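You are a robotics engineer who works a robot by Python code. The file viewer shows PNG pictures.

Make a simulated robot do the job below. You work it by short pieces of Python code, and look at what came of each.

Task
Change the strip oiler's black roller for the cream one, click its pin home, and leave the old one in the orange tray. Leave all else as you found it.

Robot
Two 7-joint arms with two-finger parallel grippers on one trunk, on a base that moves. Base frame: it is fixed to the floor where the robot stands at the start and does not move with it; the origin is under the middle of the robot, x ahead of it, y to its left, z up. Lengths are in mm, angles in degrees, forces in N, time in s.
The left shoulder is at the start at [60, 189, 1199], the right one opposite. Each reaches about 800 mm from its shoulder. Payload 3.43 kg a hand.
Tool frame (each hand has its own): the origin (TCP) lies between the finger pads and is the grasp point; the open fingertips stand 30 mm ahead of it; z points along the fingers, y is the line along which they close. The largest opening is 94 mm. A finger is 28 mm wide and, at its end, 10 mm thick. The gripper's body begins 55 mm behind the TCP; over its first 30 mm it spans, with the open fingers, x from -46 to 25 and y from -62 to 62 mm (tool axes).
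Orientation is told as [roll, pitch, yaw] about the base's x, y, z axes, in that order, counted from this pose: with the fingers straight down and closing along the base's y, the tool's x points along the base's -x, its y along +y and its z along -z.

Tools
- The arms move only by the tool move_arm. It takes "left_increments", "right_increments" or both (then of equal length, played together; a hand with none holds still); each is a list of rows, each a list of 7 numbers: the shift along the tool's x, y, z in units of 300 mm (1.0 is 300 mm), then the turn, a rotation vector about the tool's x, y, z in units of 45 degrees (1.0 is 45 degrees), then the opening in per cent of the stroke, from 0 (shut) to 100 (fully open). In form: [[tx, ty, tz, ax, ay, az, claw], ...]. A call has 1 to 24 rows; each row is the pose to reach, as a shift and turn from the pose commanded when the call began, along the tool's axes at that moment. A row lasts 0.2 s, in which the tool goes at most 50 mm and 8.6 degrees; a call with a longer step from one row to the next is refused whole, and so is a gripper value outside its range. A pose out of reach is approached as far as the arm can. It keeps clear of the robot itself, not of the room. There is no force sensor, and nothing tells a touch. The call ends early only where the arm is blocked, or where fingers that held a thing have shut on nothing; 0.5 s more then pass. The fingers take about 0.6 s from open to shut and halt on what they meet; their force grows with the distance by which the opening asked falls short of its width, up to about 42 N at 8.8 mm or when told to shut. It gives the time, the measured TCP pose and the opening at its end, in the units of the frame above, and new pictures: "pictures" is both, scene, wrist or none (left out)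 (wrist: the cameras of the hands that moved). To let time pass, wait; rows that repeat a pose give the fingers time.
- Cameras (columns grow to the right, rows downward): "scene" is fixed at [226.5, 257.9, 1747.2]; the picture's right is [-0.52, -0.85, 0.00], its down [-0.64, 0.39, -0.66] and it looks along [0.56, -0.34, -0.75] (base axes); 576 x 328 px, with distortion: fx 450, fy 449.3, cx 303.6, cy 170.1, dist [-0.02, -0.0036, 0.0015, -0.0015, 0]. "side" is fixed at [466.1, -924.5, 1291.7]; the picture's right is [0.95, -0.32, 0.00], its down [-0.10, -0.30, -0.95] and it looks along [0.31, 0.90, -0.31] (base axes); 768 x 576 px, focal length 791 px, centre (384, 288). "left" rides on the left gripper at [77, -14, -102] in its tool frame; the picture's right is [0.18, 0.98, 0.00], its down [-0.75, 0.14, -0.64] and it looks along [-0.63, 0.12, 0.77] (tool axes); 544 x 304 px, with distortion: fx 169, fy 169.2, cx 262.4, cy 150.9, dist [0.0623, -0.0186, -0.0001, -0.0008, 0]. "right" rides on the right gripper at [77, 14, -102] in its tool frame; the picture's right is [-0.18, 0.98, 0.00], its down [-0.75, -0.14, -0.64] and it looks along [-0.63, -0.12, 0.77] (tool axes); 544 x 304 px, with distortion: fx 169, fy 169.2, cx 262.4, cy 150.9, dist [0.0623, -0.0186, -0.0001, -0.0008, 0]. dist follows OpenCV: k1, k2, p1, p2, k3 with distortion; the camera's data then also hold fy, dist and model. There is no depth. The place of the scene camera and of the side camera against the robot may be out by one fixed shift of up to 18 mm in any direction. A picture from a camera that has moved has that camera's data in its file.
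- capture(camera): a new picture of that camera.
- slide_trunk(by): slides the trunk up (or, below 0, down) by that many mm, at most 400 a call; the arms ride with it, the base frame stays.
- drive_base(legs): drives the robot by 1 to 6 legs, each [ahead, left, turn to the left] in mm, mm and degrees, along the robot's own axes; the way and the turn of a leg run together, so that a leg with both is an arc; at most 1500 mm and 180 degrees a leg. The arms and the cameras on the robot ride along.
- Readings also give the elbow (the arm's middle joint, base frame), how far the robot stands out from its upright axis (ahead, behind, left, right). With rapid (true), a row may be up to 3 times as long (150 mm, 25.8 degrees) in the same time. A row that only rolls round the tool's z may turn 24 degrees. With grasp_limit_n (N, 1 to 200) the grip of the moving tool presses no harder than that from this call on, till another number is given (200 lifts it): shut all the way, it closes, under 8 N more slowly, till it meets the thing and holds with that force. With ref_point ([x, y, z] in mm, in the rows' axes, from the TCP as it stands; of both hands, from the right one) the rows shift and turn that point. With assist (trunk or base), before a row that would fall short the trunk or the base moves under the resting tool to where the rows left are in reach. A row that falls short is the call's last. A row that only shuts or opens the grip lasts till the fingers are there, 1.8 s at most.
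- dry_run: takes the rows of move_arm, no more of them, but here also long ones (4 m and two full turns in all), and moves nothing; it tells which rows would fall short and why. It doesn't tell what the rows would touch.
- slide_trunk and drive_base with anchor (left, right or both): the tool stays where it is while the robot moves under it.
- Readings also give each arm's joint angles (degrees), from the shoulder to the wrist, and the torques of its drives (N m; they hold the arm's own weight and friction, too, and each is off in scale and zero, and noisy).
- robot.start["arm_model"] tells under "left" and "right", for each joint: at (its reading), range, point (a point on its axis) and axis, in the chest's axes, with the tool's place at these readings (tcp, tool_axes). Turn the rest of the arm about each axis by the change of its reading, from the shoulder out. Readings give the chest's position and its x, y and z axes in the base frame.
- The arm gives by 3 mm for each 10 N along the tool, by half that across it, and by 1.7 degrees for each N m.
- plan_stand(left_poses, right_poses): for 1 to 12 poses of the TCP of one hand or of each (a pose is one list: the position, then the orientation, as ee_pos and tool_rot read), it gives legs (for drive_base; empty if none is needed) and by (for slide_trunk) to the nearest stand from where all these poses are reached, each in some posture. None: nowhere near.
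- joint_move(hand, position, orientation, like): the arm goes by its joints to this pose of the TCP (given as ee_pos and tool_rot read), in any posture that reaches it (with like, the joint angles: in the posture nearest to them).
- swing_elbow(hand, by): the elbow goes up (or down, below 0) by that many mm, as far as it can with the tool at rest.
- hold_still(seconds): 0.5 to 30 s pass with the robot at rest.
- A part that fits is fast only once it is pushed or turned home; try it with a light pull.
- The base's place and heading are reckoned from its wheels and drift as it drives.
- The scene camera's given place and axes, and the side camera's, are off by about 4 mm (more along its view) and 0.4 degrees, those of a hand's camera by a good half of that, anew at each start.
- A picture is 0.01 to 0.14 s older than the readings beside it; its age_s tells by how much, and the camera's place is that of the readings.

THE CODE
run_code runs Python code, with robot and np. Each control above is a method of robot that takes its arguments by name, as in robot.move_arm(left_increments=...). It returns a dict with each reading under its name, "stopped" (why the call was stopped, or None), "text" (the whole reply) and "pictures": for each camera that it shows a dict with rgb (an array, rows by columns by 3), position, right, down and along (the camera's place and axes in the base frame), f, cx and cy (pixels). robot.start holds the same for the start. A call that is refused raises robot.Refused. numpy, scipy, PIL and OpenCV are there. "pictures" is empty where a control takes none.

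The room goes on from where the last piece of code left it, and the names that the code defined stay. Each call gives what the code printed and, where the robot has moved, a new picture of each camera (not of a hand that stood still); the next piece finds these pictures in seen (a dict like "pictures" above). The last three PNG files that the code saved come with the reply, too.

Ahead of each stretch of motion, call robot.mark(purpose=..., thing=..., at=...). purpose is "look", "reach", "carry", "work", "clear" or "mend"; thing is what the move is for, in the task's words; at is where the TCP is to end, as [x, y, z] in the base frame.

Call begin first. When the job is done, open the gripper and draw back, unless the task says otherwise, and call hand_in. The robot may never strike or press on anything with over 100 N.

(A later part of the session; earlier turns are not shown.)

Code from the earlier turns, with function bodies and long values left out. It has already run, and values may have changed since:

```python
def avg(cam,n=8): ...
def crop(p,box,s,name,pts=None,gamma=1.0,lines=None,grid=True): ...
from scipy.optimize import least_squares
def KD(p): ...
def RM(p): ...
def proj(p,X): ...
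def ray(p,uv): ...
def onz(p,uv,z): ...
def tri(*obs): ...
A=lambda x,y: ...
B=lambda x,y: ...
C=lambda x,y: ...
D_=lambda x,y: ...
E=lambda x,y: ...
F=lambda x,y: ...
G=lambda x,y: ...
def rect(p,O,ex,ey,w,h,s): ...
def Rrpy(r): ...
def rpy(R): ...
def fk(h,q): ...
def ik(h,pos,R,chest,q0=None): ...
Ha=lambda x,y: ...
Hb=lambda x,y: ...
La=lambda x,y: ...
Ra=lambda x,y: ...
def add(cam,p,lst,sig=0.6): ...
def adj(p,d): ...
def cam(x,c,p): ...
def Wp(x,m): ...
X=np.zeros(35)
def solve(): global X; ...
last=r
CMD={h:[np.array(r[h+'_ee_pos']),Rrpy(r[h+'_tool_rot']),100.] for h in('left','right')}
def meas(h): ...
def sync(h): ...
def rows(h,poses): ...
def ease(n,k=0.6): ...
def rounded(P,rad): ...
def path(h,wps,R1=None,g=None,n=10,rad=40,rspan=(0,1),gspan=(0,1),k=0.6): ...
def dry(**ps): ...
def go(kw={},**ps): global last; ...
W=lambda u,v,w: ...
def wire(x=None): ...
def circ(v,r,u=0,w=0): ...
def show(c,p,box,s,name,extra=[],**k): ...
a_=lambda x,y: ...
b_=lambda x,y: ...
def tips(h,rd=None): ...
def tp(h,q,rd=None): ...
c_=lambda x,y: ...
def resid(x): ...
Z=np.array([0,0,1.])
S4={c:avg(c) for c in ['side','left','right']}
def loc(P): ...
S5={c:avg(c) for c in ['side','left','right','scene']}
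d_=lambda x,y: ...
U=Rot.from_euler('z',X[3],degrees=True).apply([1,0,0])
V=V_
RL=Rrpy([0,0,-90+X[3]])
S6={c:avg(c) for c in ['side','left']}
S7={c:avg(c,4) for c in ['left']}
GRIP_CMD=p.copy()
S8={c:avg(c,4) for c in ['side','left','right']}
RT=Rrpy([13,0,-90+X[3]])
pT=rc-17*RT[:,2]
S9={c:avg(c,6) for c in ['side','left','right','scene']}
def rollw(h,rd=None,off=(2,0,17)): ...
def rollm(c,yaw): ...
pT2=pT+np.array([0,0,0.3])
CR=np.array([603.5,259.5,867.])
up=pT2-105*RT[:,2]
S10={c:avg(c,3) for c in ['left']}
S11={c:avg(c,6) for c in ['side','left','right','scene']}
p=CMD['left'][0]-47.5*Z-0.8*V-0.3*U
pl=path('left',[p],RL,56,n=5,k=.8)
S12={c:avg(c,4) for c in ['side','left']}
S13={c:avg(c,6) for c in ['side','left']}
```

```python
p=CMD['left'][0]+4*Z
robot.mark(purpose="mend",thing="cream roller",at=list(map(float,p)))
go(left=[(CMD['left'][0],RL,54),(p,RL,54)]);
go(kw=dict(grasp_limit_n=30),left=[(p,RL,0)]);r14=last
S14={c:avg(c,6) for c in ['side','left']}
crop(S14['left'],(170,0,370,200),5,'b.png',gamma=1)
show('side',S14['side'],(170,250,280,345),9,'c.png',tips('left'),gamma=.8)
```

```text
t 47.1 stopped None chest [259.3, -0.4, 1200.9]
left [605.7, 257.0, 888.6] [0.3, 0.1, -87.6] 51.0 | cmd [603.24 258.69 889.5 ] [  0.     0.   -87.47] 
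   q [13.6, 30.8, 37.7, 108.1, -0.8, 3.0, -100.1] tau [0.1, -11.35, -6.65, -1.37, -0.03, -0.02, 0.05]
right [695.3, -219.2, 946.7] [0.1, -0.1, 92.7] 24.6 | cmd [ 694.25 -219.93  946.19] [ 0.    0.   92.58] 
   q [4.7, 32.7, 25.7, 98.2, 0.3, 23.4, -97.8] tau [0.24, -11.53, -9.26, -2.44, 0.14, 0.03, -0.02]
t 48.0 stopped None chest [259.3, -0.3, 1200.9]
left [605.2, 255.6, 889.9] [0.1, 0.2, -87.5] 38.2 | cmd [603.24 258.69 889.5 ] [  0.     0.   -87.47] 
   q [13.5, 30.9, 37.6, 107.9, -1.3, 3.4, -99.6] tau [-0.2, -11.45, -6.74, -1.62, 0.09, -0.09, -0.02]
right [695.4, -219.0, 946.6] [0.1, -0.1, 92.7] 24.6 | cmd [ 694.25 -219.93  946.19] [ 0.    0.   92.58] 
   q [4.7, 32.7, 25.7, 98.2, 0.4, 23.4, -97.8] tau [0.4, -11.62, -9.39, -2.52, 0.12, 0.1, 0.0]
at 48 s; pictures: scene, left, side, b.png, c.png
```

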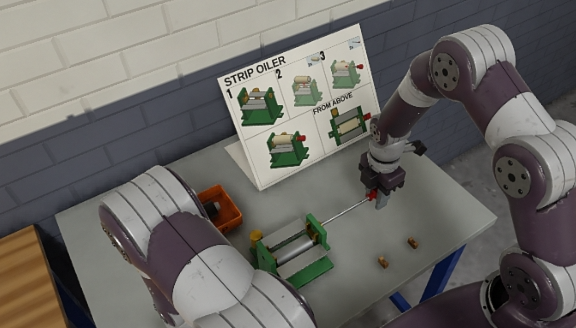

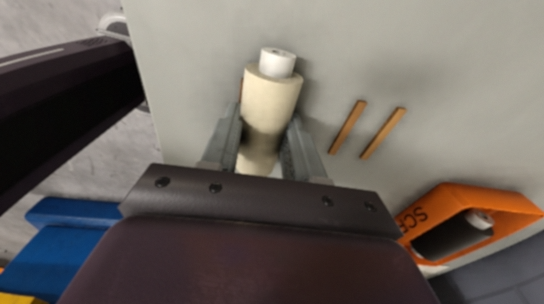

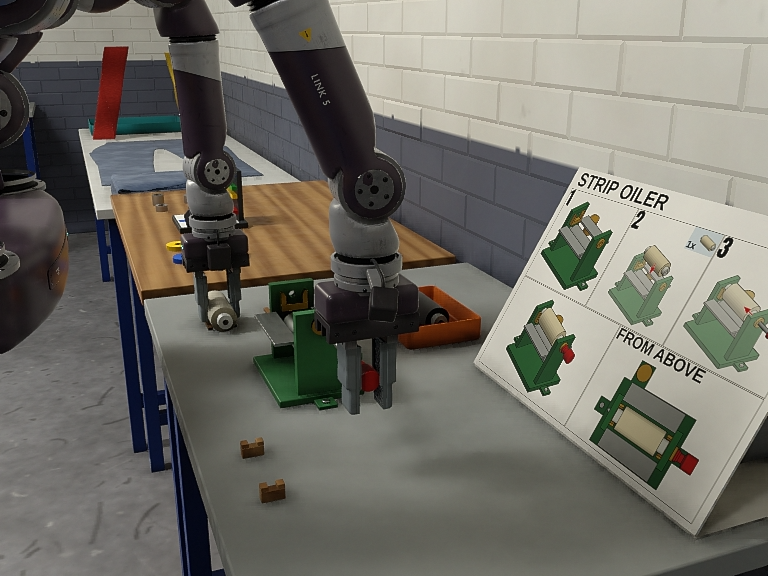

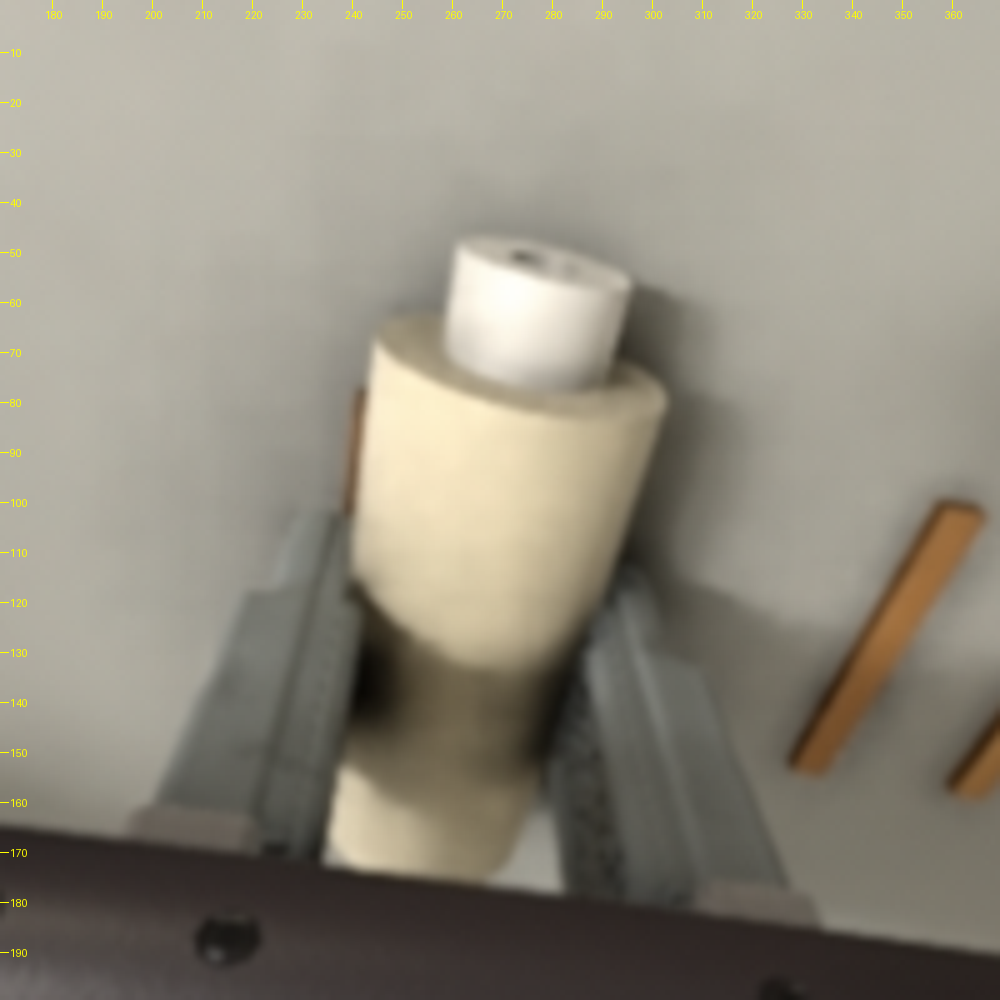

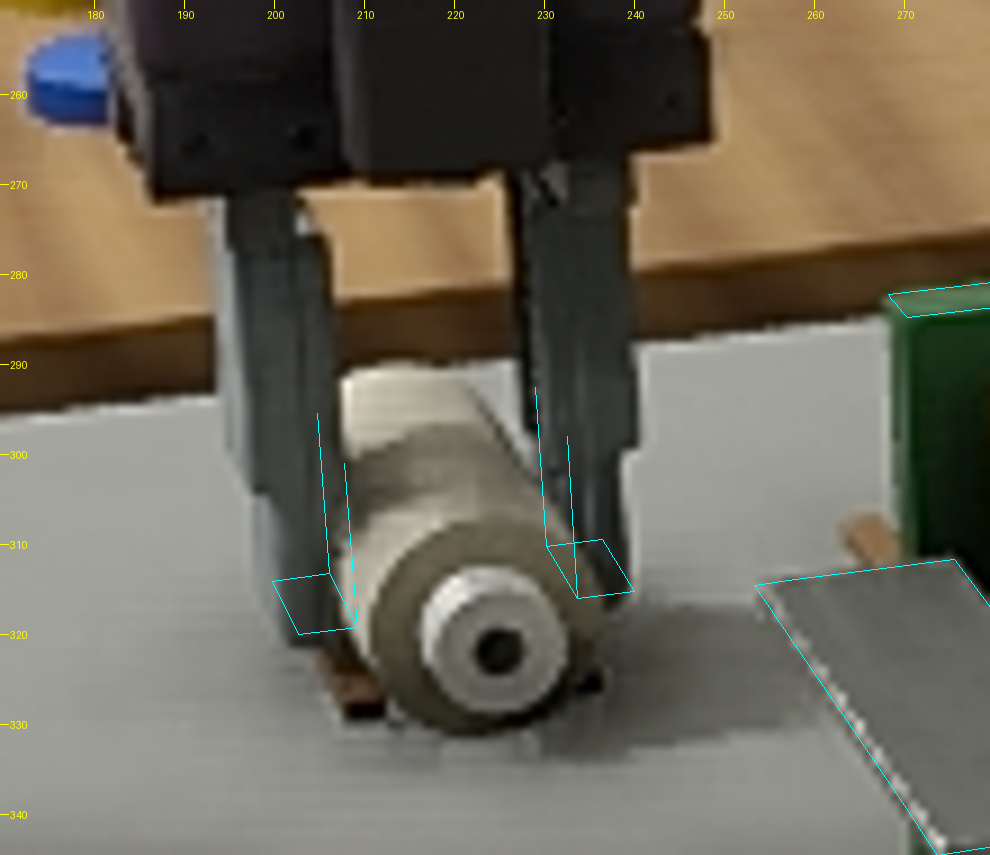

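```python
SEAT=GRIP_CMD-0.5*V+5*Z
p0=CMD['left'][0]
pl=path('left',[np.r_[p0[:2],1020],np.r_[SEAT[:2],1045],SEAT+33*Z],RL,0,n=20,rad=55,k=.9)
for q in pl[-8:]: print(loc(q[0]))
robot.mark(purpose="carry",thing="cream roller",at=list(map(float,SEAT)))
go(left=pl);r15=last;print(loc(last['left_ee_pos']))
S15={c:avg(c,8) for c in ['side','left','right']}
crop(S15['left'],(190,0,350,110),8,'a.png',gamma=.9)
crop(S8['left'],(190,0,350,110),8,'b.png',gamma=.7)
show('side',S15['side'],(250,230,350,340),9,'c.png',[circ(43,20,0,32),circ(-43,20,0,32),circ(-55,11,0,32)],gamma=.8)
```

```text
[-22.22  80.28  87.87]
[-15.02  55.12  90.37]
[-8.53 32.43 91.67]
[-2.94 12.92 89.35]
[ 0.64  0.4  79.69]
[ 0.9  -0.5  66.91]
[ 0.9  -0.5  58.25]
[ 0.9 -0.5 54. ]
t 53.1 stopped None chest [258.7, -2.5, 1200.5]
left [686.7, 9.9, 1002.3] [0.1, 0.1, -87.5] 38.2 | cmd [ 686.11   11.02 1003.09] [  0.     0.   -87.47] 
   q [-25.9, 29.8, 21.1, 94.3, -0.1, 34.4, -61.4] tau [0.14, -13.78, -8.75, -3.82, 0.04, -0.05, 0.04]
right [696.2, -221.3, 947.1] [0.1, -0.2, 92.7] 24.6 | cmd [ 694.25 -219.93  946.19] [ 0.    0.   92.58] 
   q [4.7, 32.7, 25.7, 98.2, 0.4, 23.4, -97.9] tau [0.37, -11.54, -9.39, -2.48, 0.04, 0.08, 0.03]
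[ 1.44 -1.64 53.21]
at 54 s; pictures: scene, left, side, a.png, b.png, c.png
```

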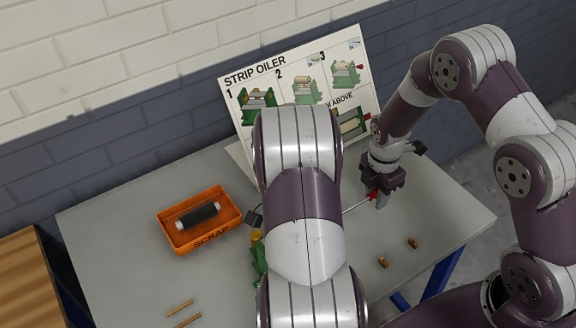

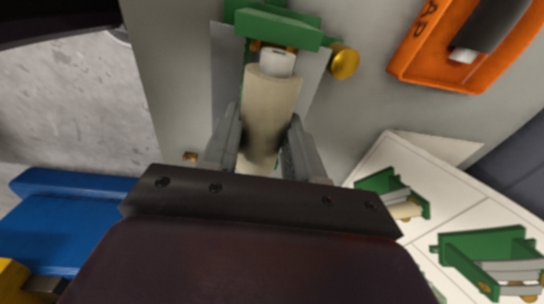

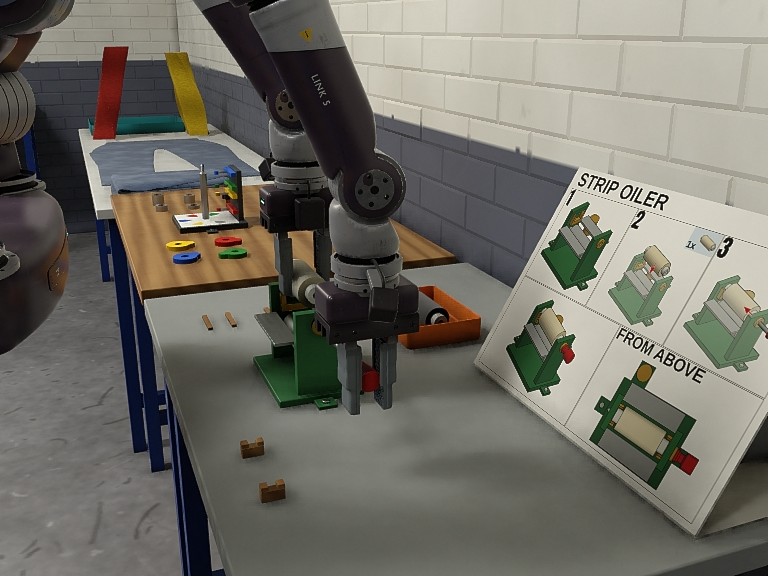

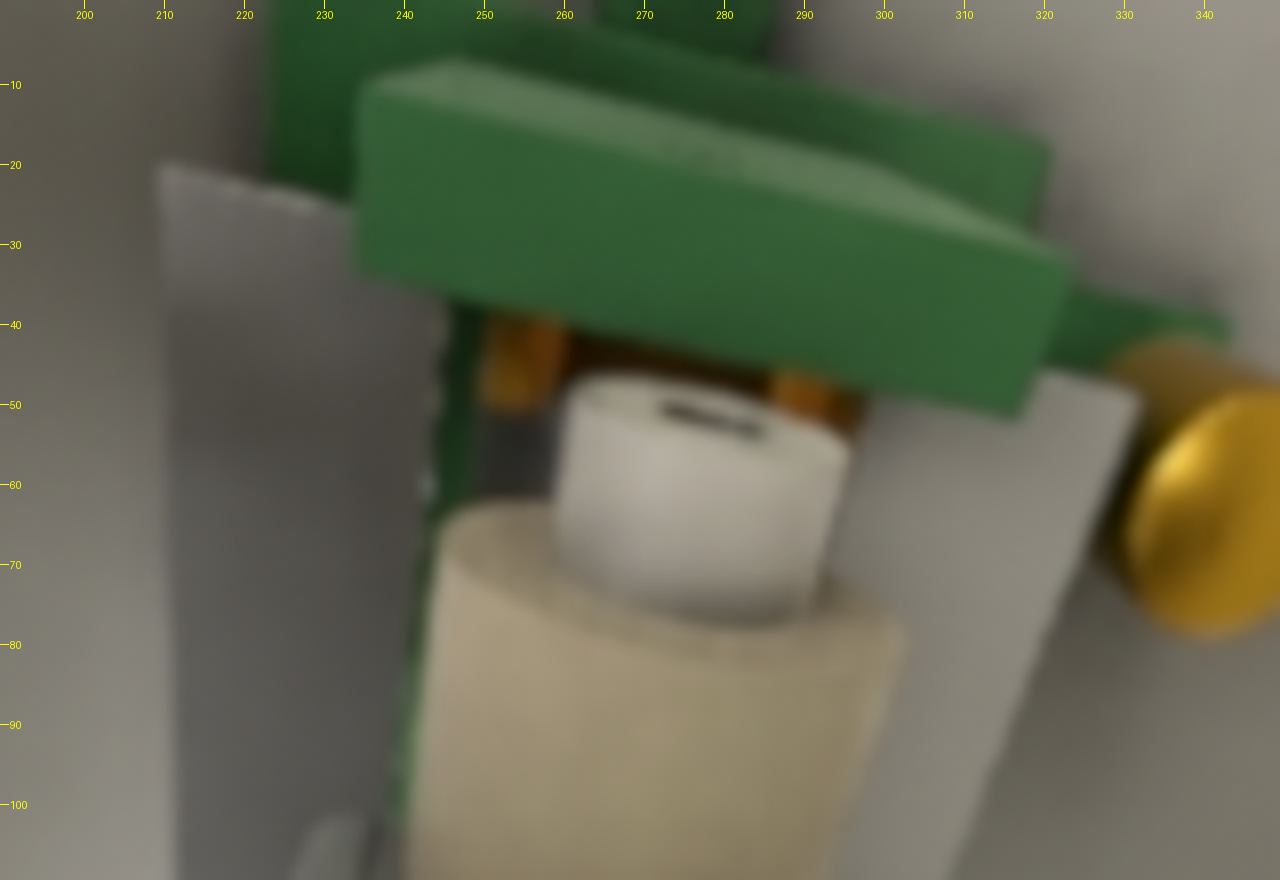

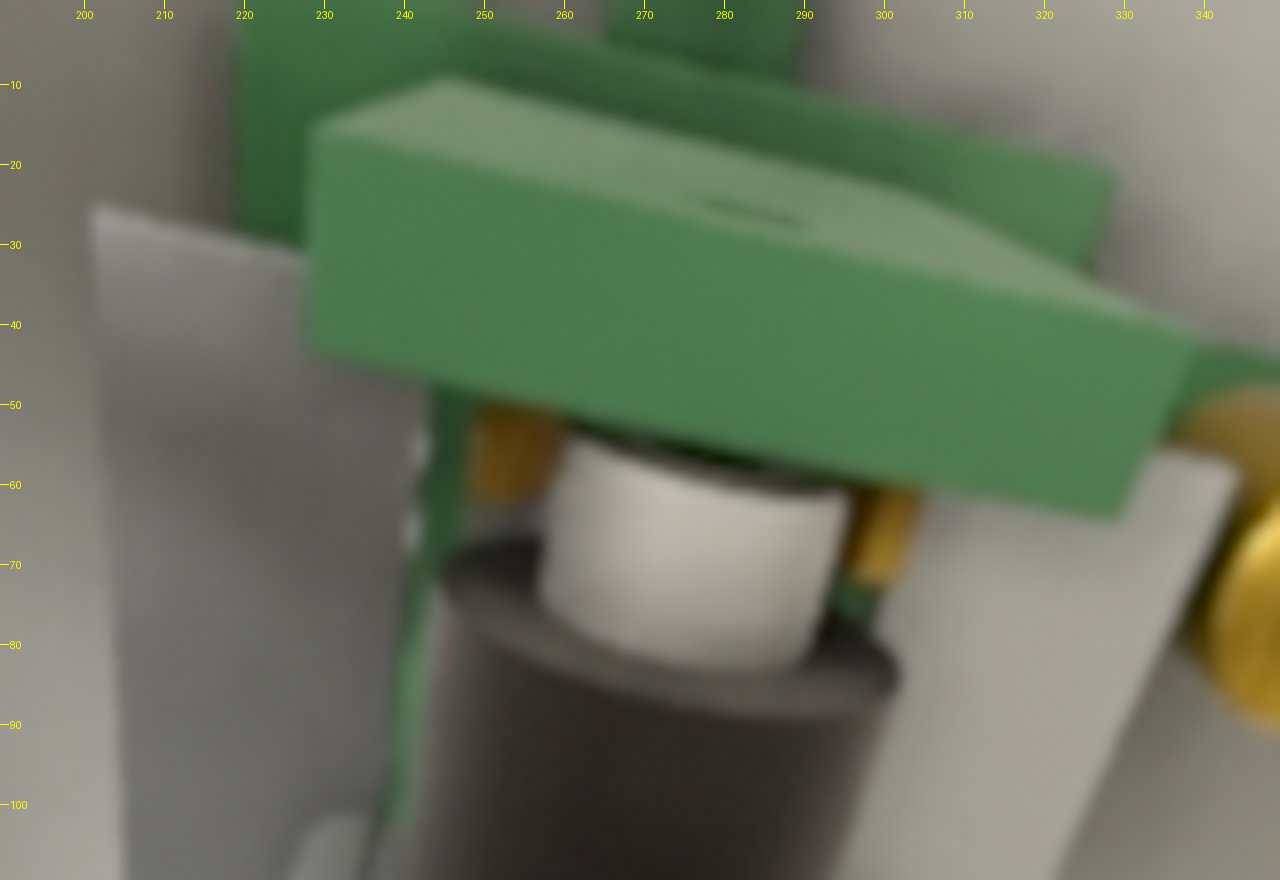

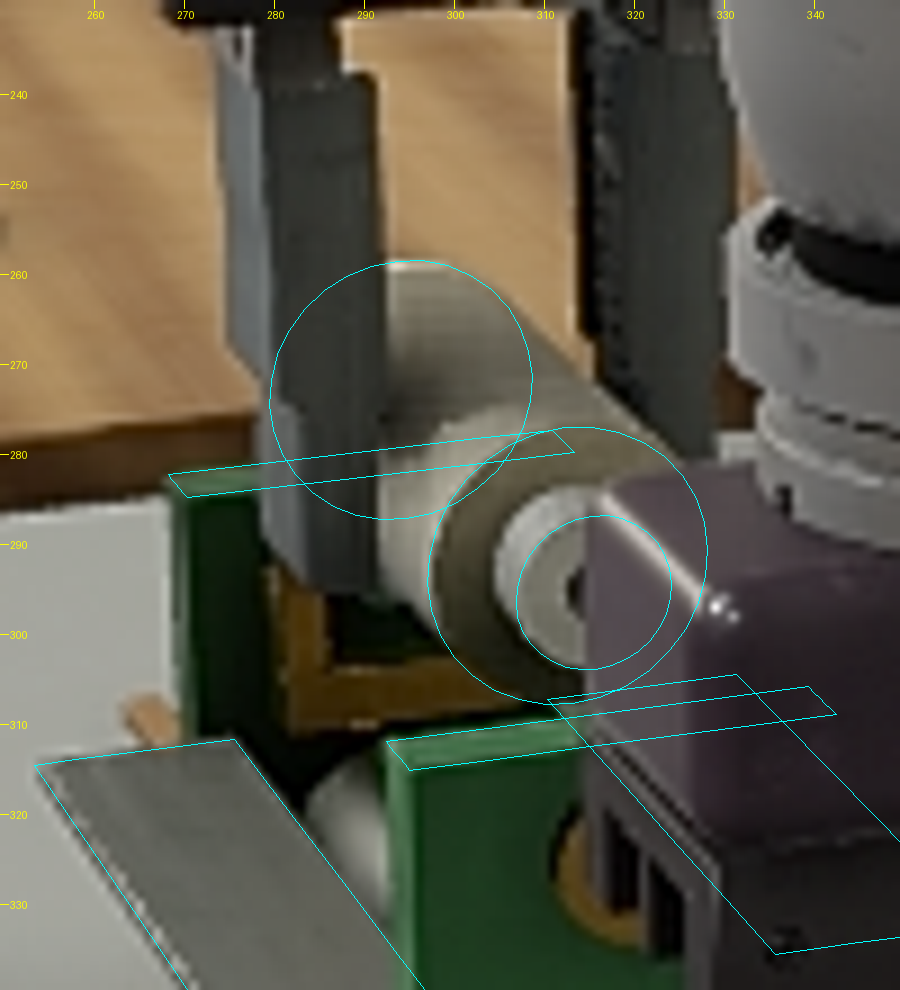

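```python
e_=lambda x,y:(190+x/8-.5,y/8-.5);f_=lambda x,y:(170+x/5-.5,y/5-.5)
def camfit(p,uvs):
    q=cam(X,'left',p);M=np.array([W(*m) for m in [(-30,68,'t'),(30,68,'t'),(30,56,'t'),(-30,56,'t'),(-55,56,'p'),(55,56,'p')]])
    s=least_squares(lambda d:(proj(dict(q,position=q['position']+d),M)-uvs).ravel(),np.zeros(3))
    print('shift',s.x,s.fun.round(1));return dict(q,position=q['position']+s.x)
q15=camfit(S15['left'],[e_(358,90),e_(1078,260),e_(1019,422),e_(353,272),e_(158,163),e_(1143,396)])
q8=camfit(S8['left'],[e_(311,127),e_(1200,339),e_(1118,522),e_(305,352),e_(90,205),e_(1242,464)])
q7=camfit(S7['left'],[f_(273,85),f_(867,219),f_(810,343),f_(270,231),f_(135,133),f_(888,300)])
print('cream',loc(onz(q15,e_(712,420),X[2]+32)))
print('black8',loc(onz(q8,(277.7,56.2),X[2]+6.7)))
print('black7',loc(onz(q7,(277.7,56.2),X[2]-.8)))
print(loc(q15['position']),loc(q8['position']),loc(q7['position']))
crop(S9['left'],(240,35,320,95),12,'a.png');crop(S15['left'],(240,35,320,95),12,'b.png')
```

```text
shift [ 0.82  1.35 -0.74] [ 0.6 -0.5 -0.2  0.  -0.   0.3 -0.1  0.1 -0.4  0.2 -0.   0. ]
shift [ 0.41  0.49 -2.34] [ 0.5 -0.2 -0.3 -0.8  0.1  0.4  0.2 -0.1 -0.6  0.5 -0.1  0.6]
shift [ 1.26  0.32 -2.69] [ 0.5 -0.8 -0.5 -0.2  0.1  0.3  0.4 -0.1 -0.8  0.4 -0.   0.7]
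cream [ 0.58 54.13 32.  ]
black8 [-0.43 53.73  6.7 ]
black7 [ 0.48 53.81 -0.8 ]
[-14.22  73.93 156.24] [-14.17  75.06 126.44] [-13.32  75.06 119.09]
at 54 s; pictures: a.png, b.png
```

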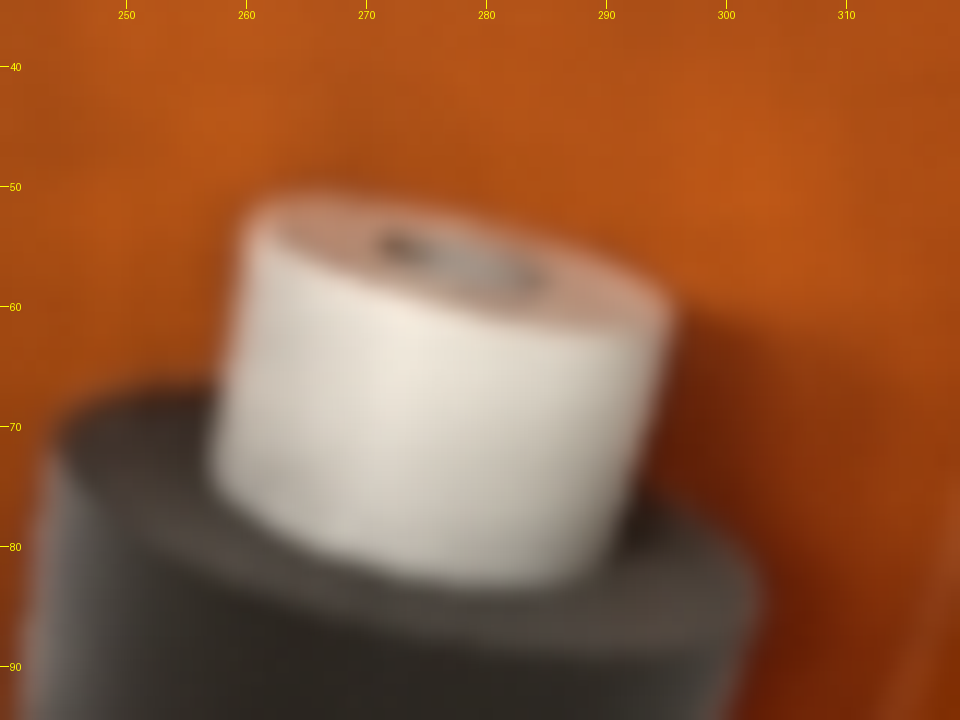

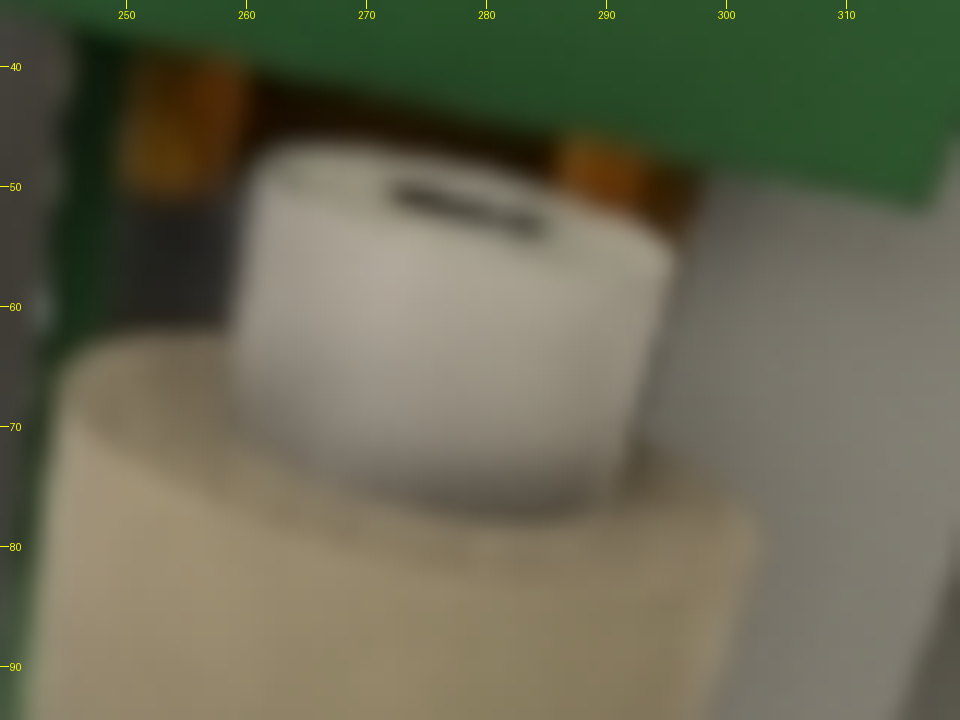

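```python
p0=CMD['left'][0];d=0.8*V-0.5*U
pl=[(p0+d*.8-1.5*Z,RL,0),(p0+d-4*Z,RL,0),(p0+d-7*Z,RL,0),(p0+d-10*Z,RL,0)]
go(left=pl);r16=last;print(loc(last['left_ee_pos']))
S16={c:avg(c,6) for c in ['side','left']}
crop(S16['left'],(190,0,350,110),8,'a.png',gamma=.9)
show('side',S16['side'],(250,230,350,340),9,'c.png',[circ(43,20,0,22),circ(-43,20,0,22),circ(-55,11,0,22)],gamma=.8)
```

```text
t 56.7 stopped None chest [258.8, -2.5, 1200.5]
left [684.9, 10.1, 993.1] [0.1, 0.1, -87.5] 38.2 | cmd [685.58  11.8  993.09] [  0.     0.   -87.47] 
   q [-25.8, 30.7, 21.9, 94.3, -0.1, 32.9, -61.5] tau [0.12, -14.61, -8.45, -3.47, 0.05, -0.12, 0.0]
right [696.2, -221.3, 947.0] [0.1, -0.2, 92.7] 24.6 | cmd [ 694.25 -219.93  946.19] [ 0.    0.   92.58] 
   q [4.7, 32.6, 25.7, 98.2, 0.4, 23.4, -97.8] tau [0.35, -11.53, -9.32, -2.45, 0.04, 0.11, 0.03]
[-0.35 -1.36 44.01]
at 57 s; pictures: scene, left, side, a.png, c.png
```

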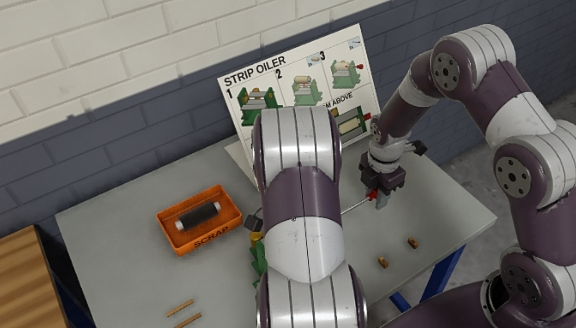

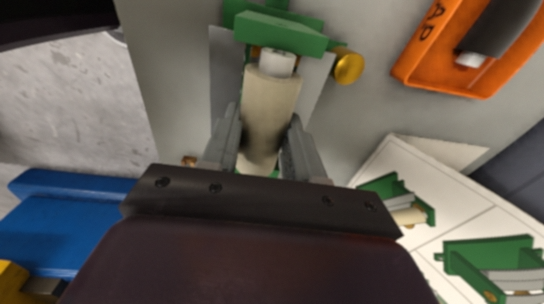

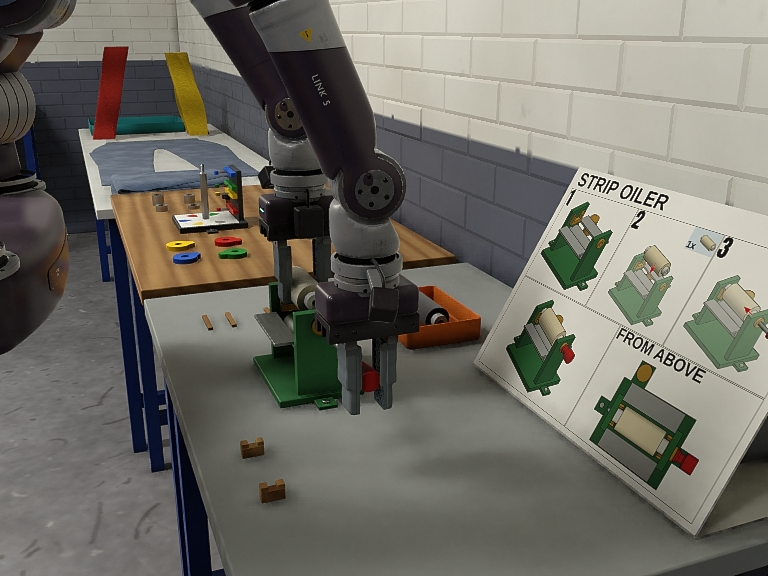

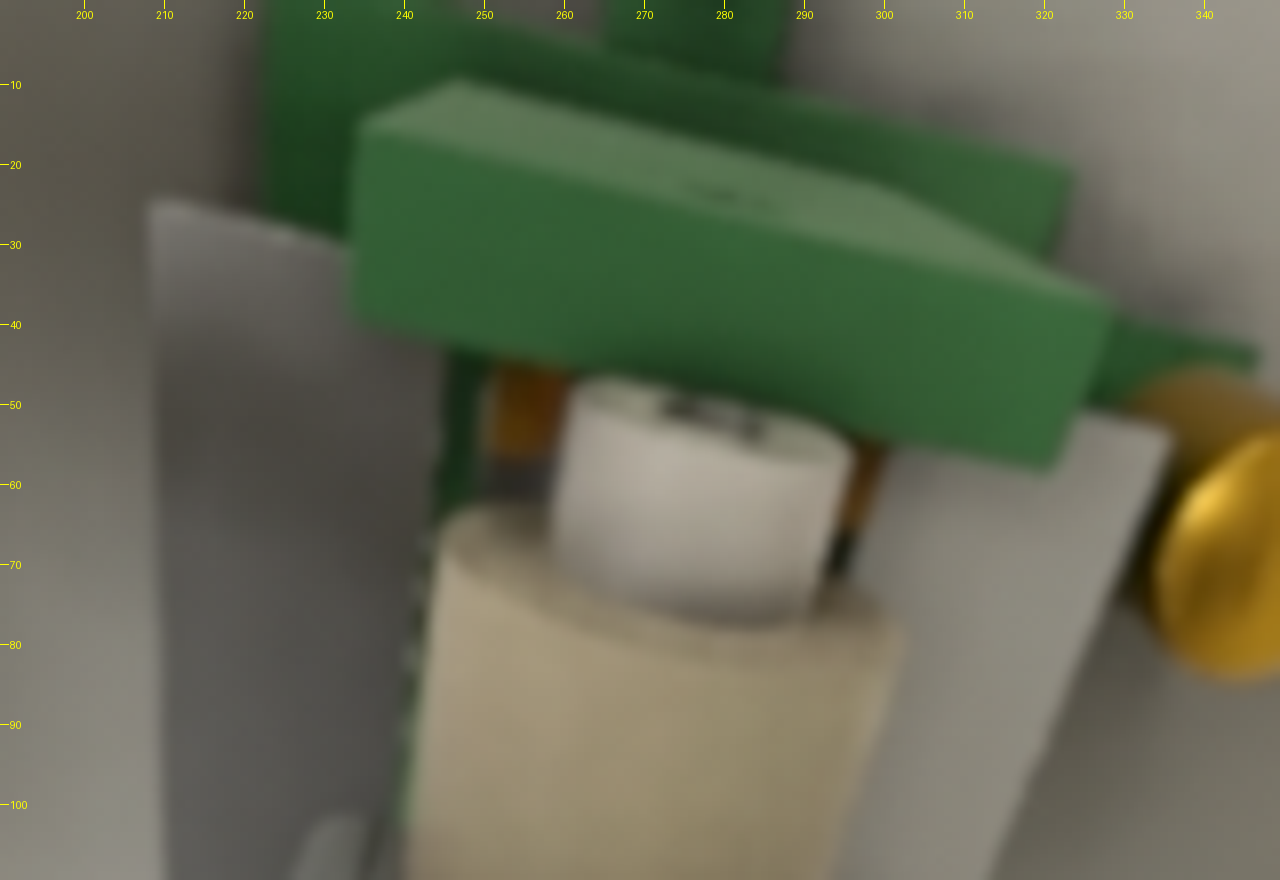

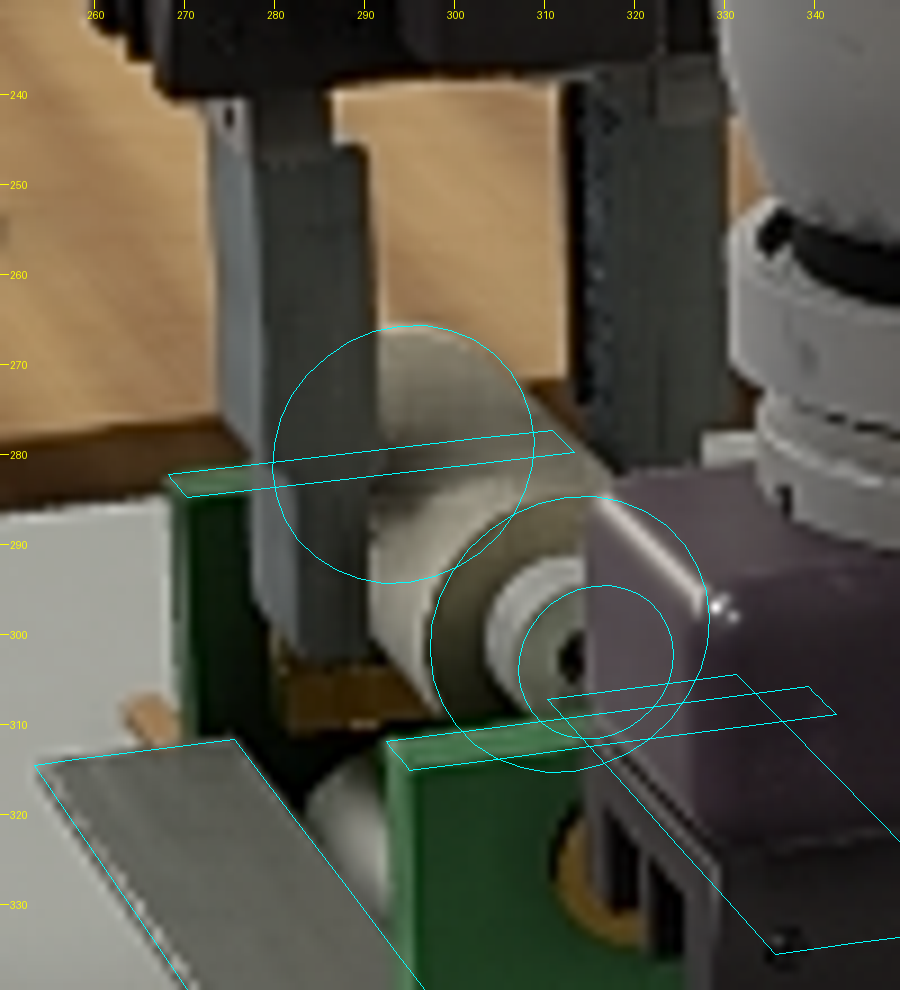

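```python
p0=CMD['left'][0];d=0.8*U
pl=[(p0+d*a-b*Z,RL,0) for a,b in[(.5,3),(1,8),(1,14),(1,19),(1,22),(1,23)]]
go(left=pl);r17=last;print(loc(last['left_ee_pos']))
S17={c:avg(c,6) for c in ['side','left']}
crop(S17['left'],(190,0,350,110),8,'a.png',gamma=.9)
show('side',S17['side'],(260,260,340,330),11,'b.png',[circ(43,20,0,0),circ(-43,20,0,0)],gamma=.8)
show('side',S6['side'],(260,260,340,330),11,'c.png',[circ(43,20,0,0),circ(-43,20,0,0)],gamma=.8)
```

```text
t 60.5 stopped None chest [258.7, -2.8, 1200.5]
left [685.1, 10.4, 970.0] [0.1, 0.1, -87.5] 38.2 | cmd [686.38  11.83 970.09] [  0.     0.   -87.47] 
   q [-25.7, 33.3, 23.1, 93.3, -0.1, 30.0, -61.6] tau [0.13, -14.14, -8.34, -3.16, -0.01, -0.07, 0.05]
right [696.2, -221.5, 947.0] [0.1, -0.2, 92.7] 24.6 | cmd [ 694.25 -219.93  946.19] [ 0.    0.   92.58] 
   q [4.7, 32.6, 25.7, 98.3, 0.4, 23.4, -97.9] tau [0.35, -11.68, -9.33, -2.48, 0.09, 0.08, 0.03]
[-0.14 -1.07 20.91]
at 61 s; pictures: scene, left, side, a.png, b.png, c.png
```

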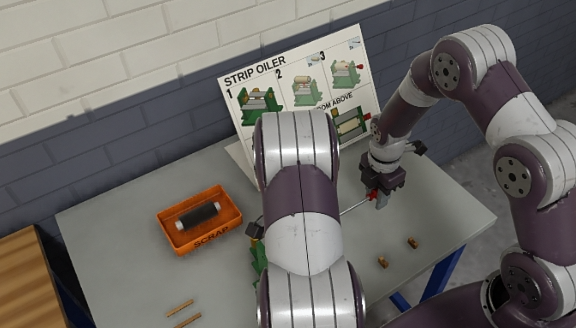

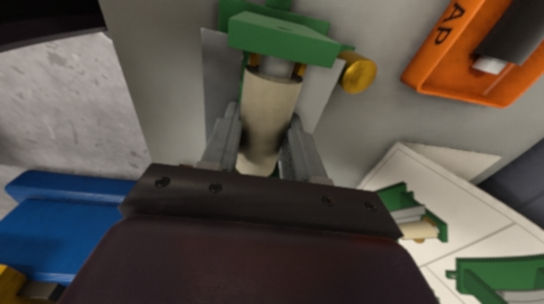

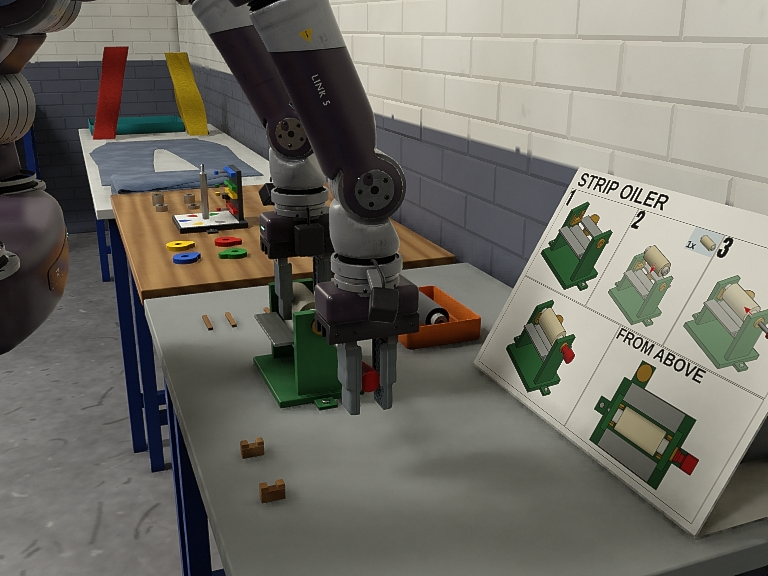

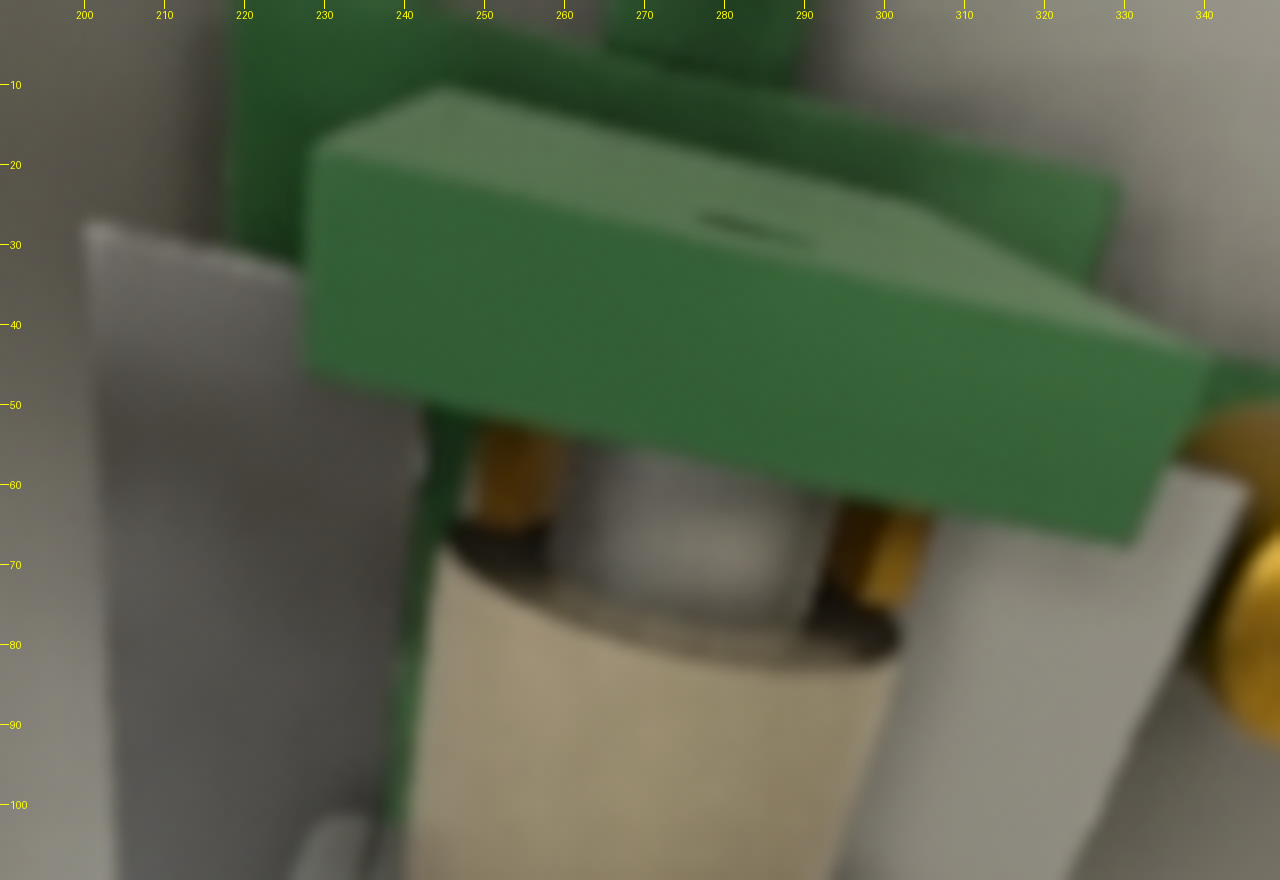

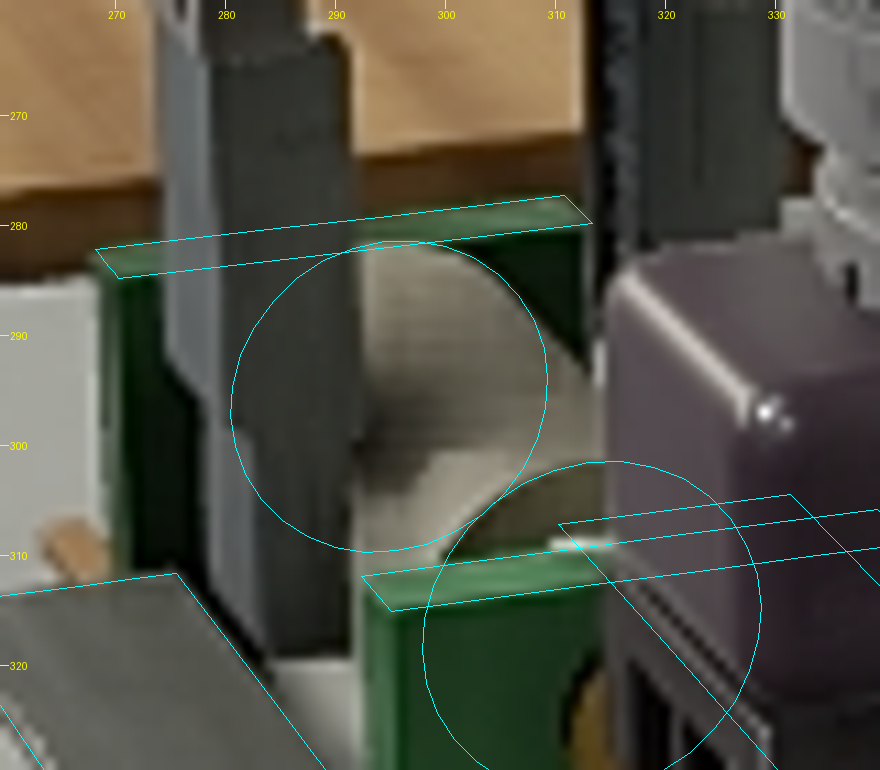

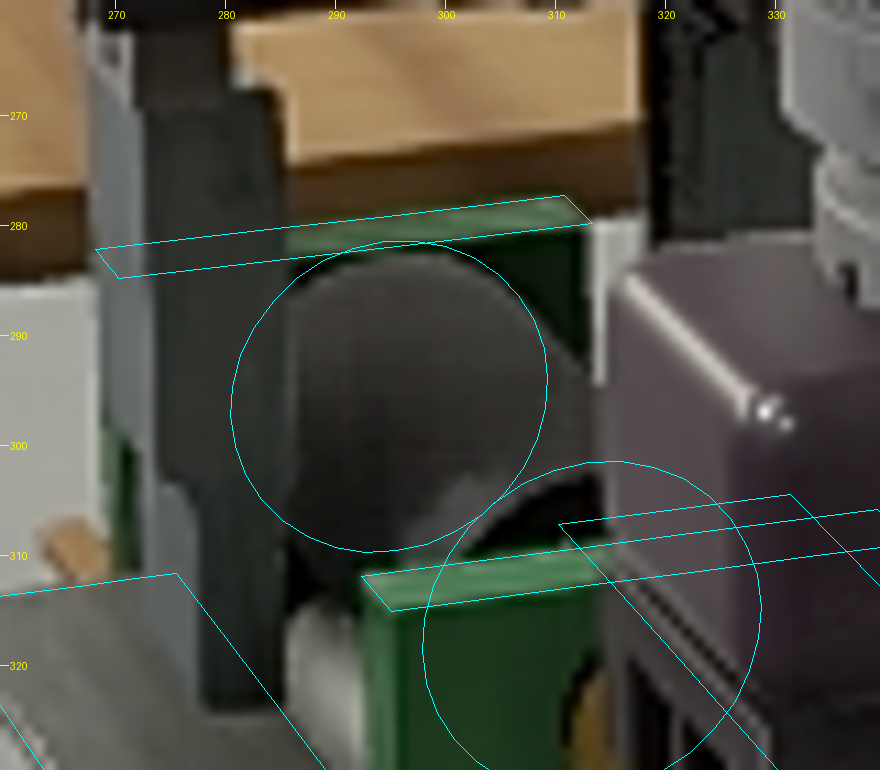

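```python
p0=CMD['left'][0]
robot.mark(purpose="clear",thing="cream roller",at=list(map(float,W(0,90,115))))
pl=[(p0,RL,60)]+[(a,b,60+40*np.clip((i-3)/6,0,1)) for i,(a,b,c) in enumerate(path('left',[p0+70*Z,W(0,90,115)],RL,60,n=10,rad=35,k=.8))]
go(left=pl);r18=last
S18={c:avg(c,6) for c in ['side','left','right','scene']}
crop(S18['left'],(190,50,330,180),8,'a.png',gamma=.8)
show('side',S18['side'],(260,260,340,330),11,'b.png',[circ(43,20,0,0),circ(-43,20,0,0)],gamma=.8)
crop(np.hstack([S4['right']['rgb'][100:185,220:310],S5['right']['rgb'][100:185,220:310],S18['right']['rgb'][100:185,220:310]]),(0,0,270,85),5,'c.png',gamma=.7)
```

```text
t 63.6 stopped None chest [258.5, -2.1, 1200.5]
left [680.4, 101.9, 1065.4] [0.2, -0.3, -87.5] 93.9 | cmd [ 681.22  101.39 1064.09] [  0.     0.   -87.47] 
   q [-13.0, 17.2, 20.3, 103.0, 0.4, 39.1, -74.7] tau [-0.59, -11.02, -8.08, -4.19, -0.03, 0.01, 0.03]
right [696.1, -221.0, 947.2] [0.1, -0.2, 92.7] 24.6 | cmd [ 694.25 -219.93  946.19] [ 0.    0.   92.58] 
   q [4.6, 32.7, 25.7, 98.2, 0.3, 23.4, -97.8] tau [0.42, -11.41, -9.38, -2.62, 0.12, 0.1, -0.01]
at 64 s; pictures: scene, left, side, a.png, b.png, c.png
```

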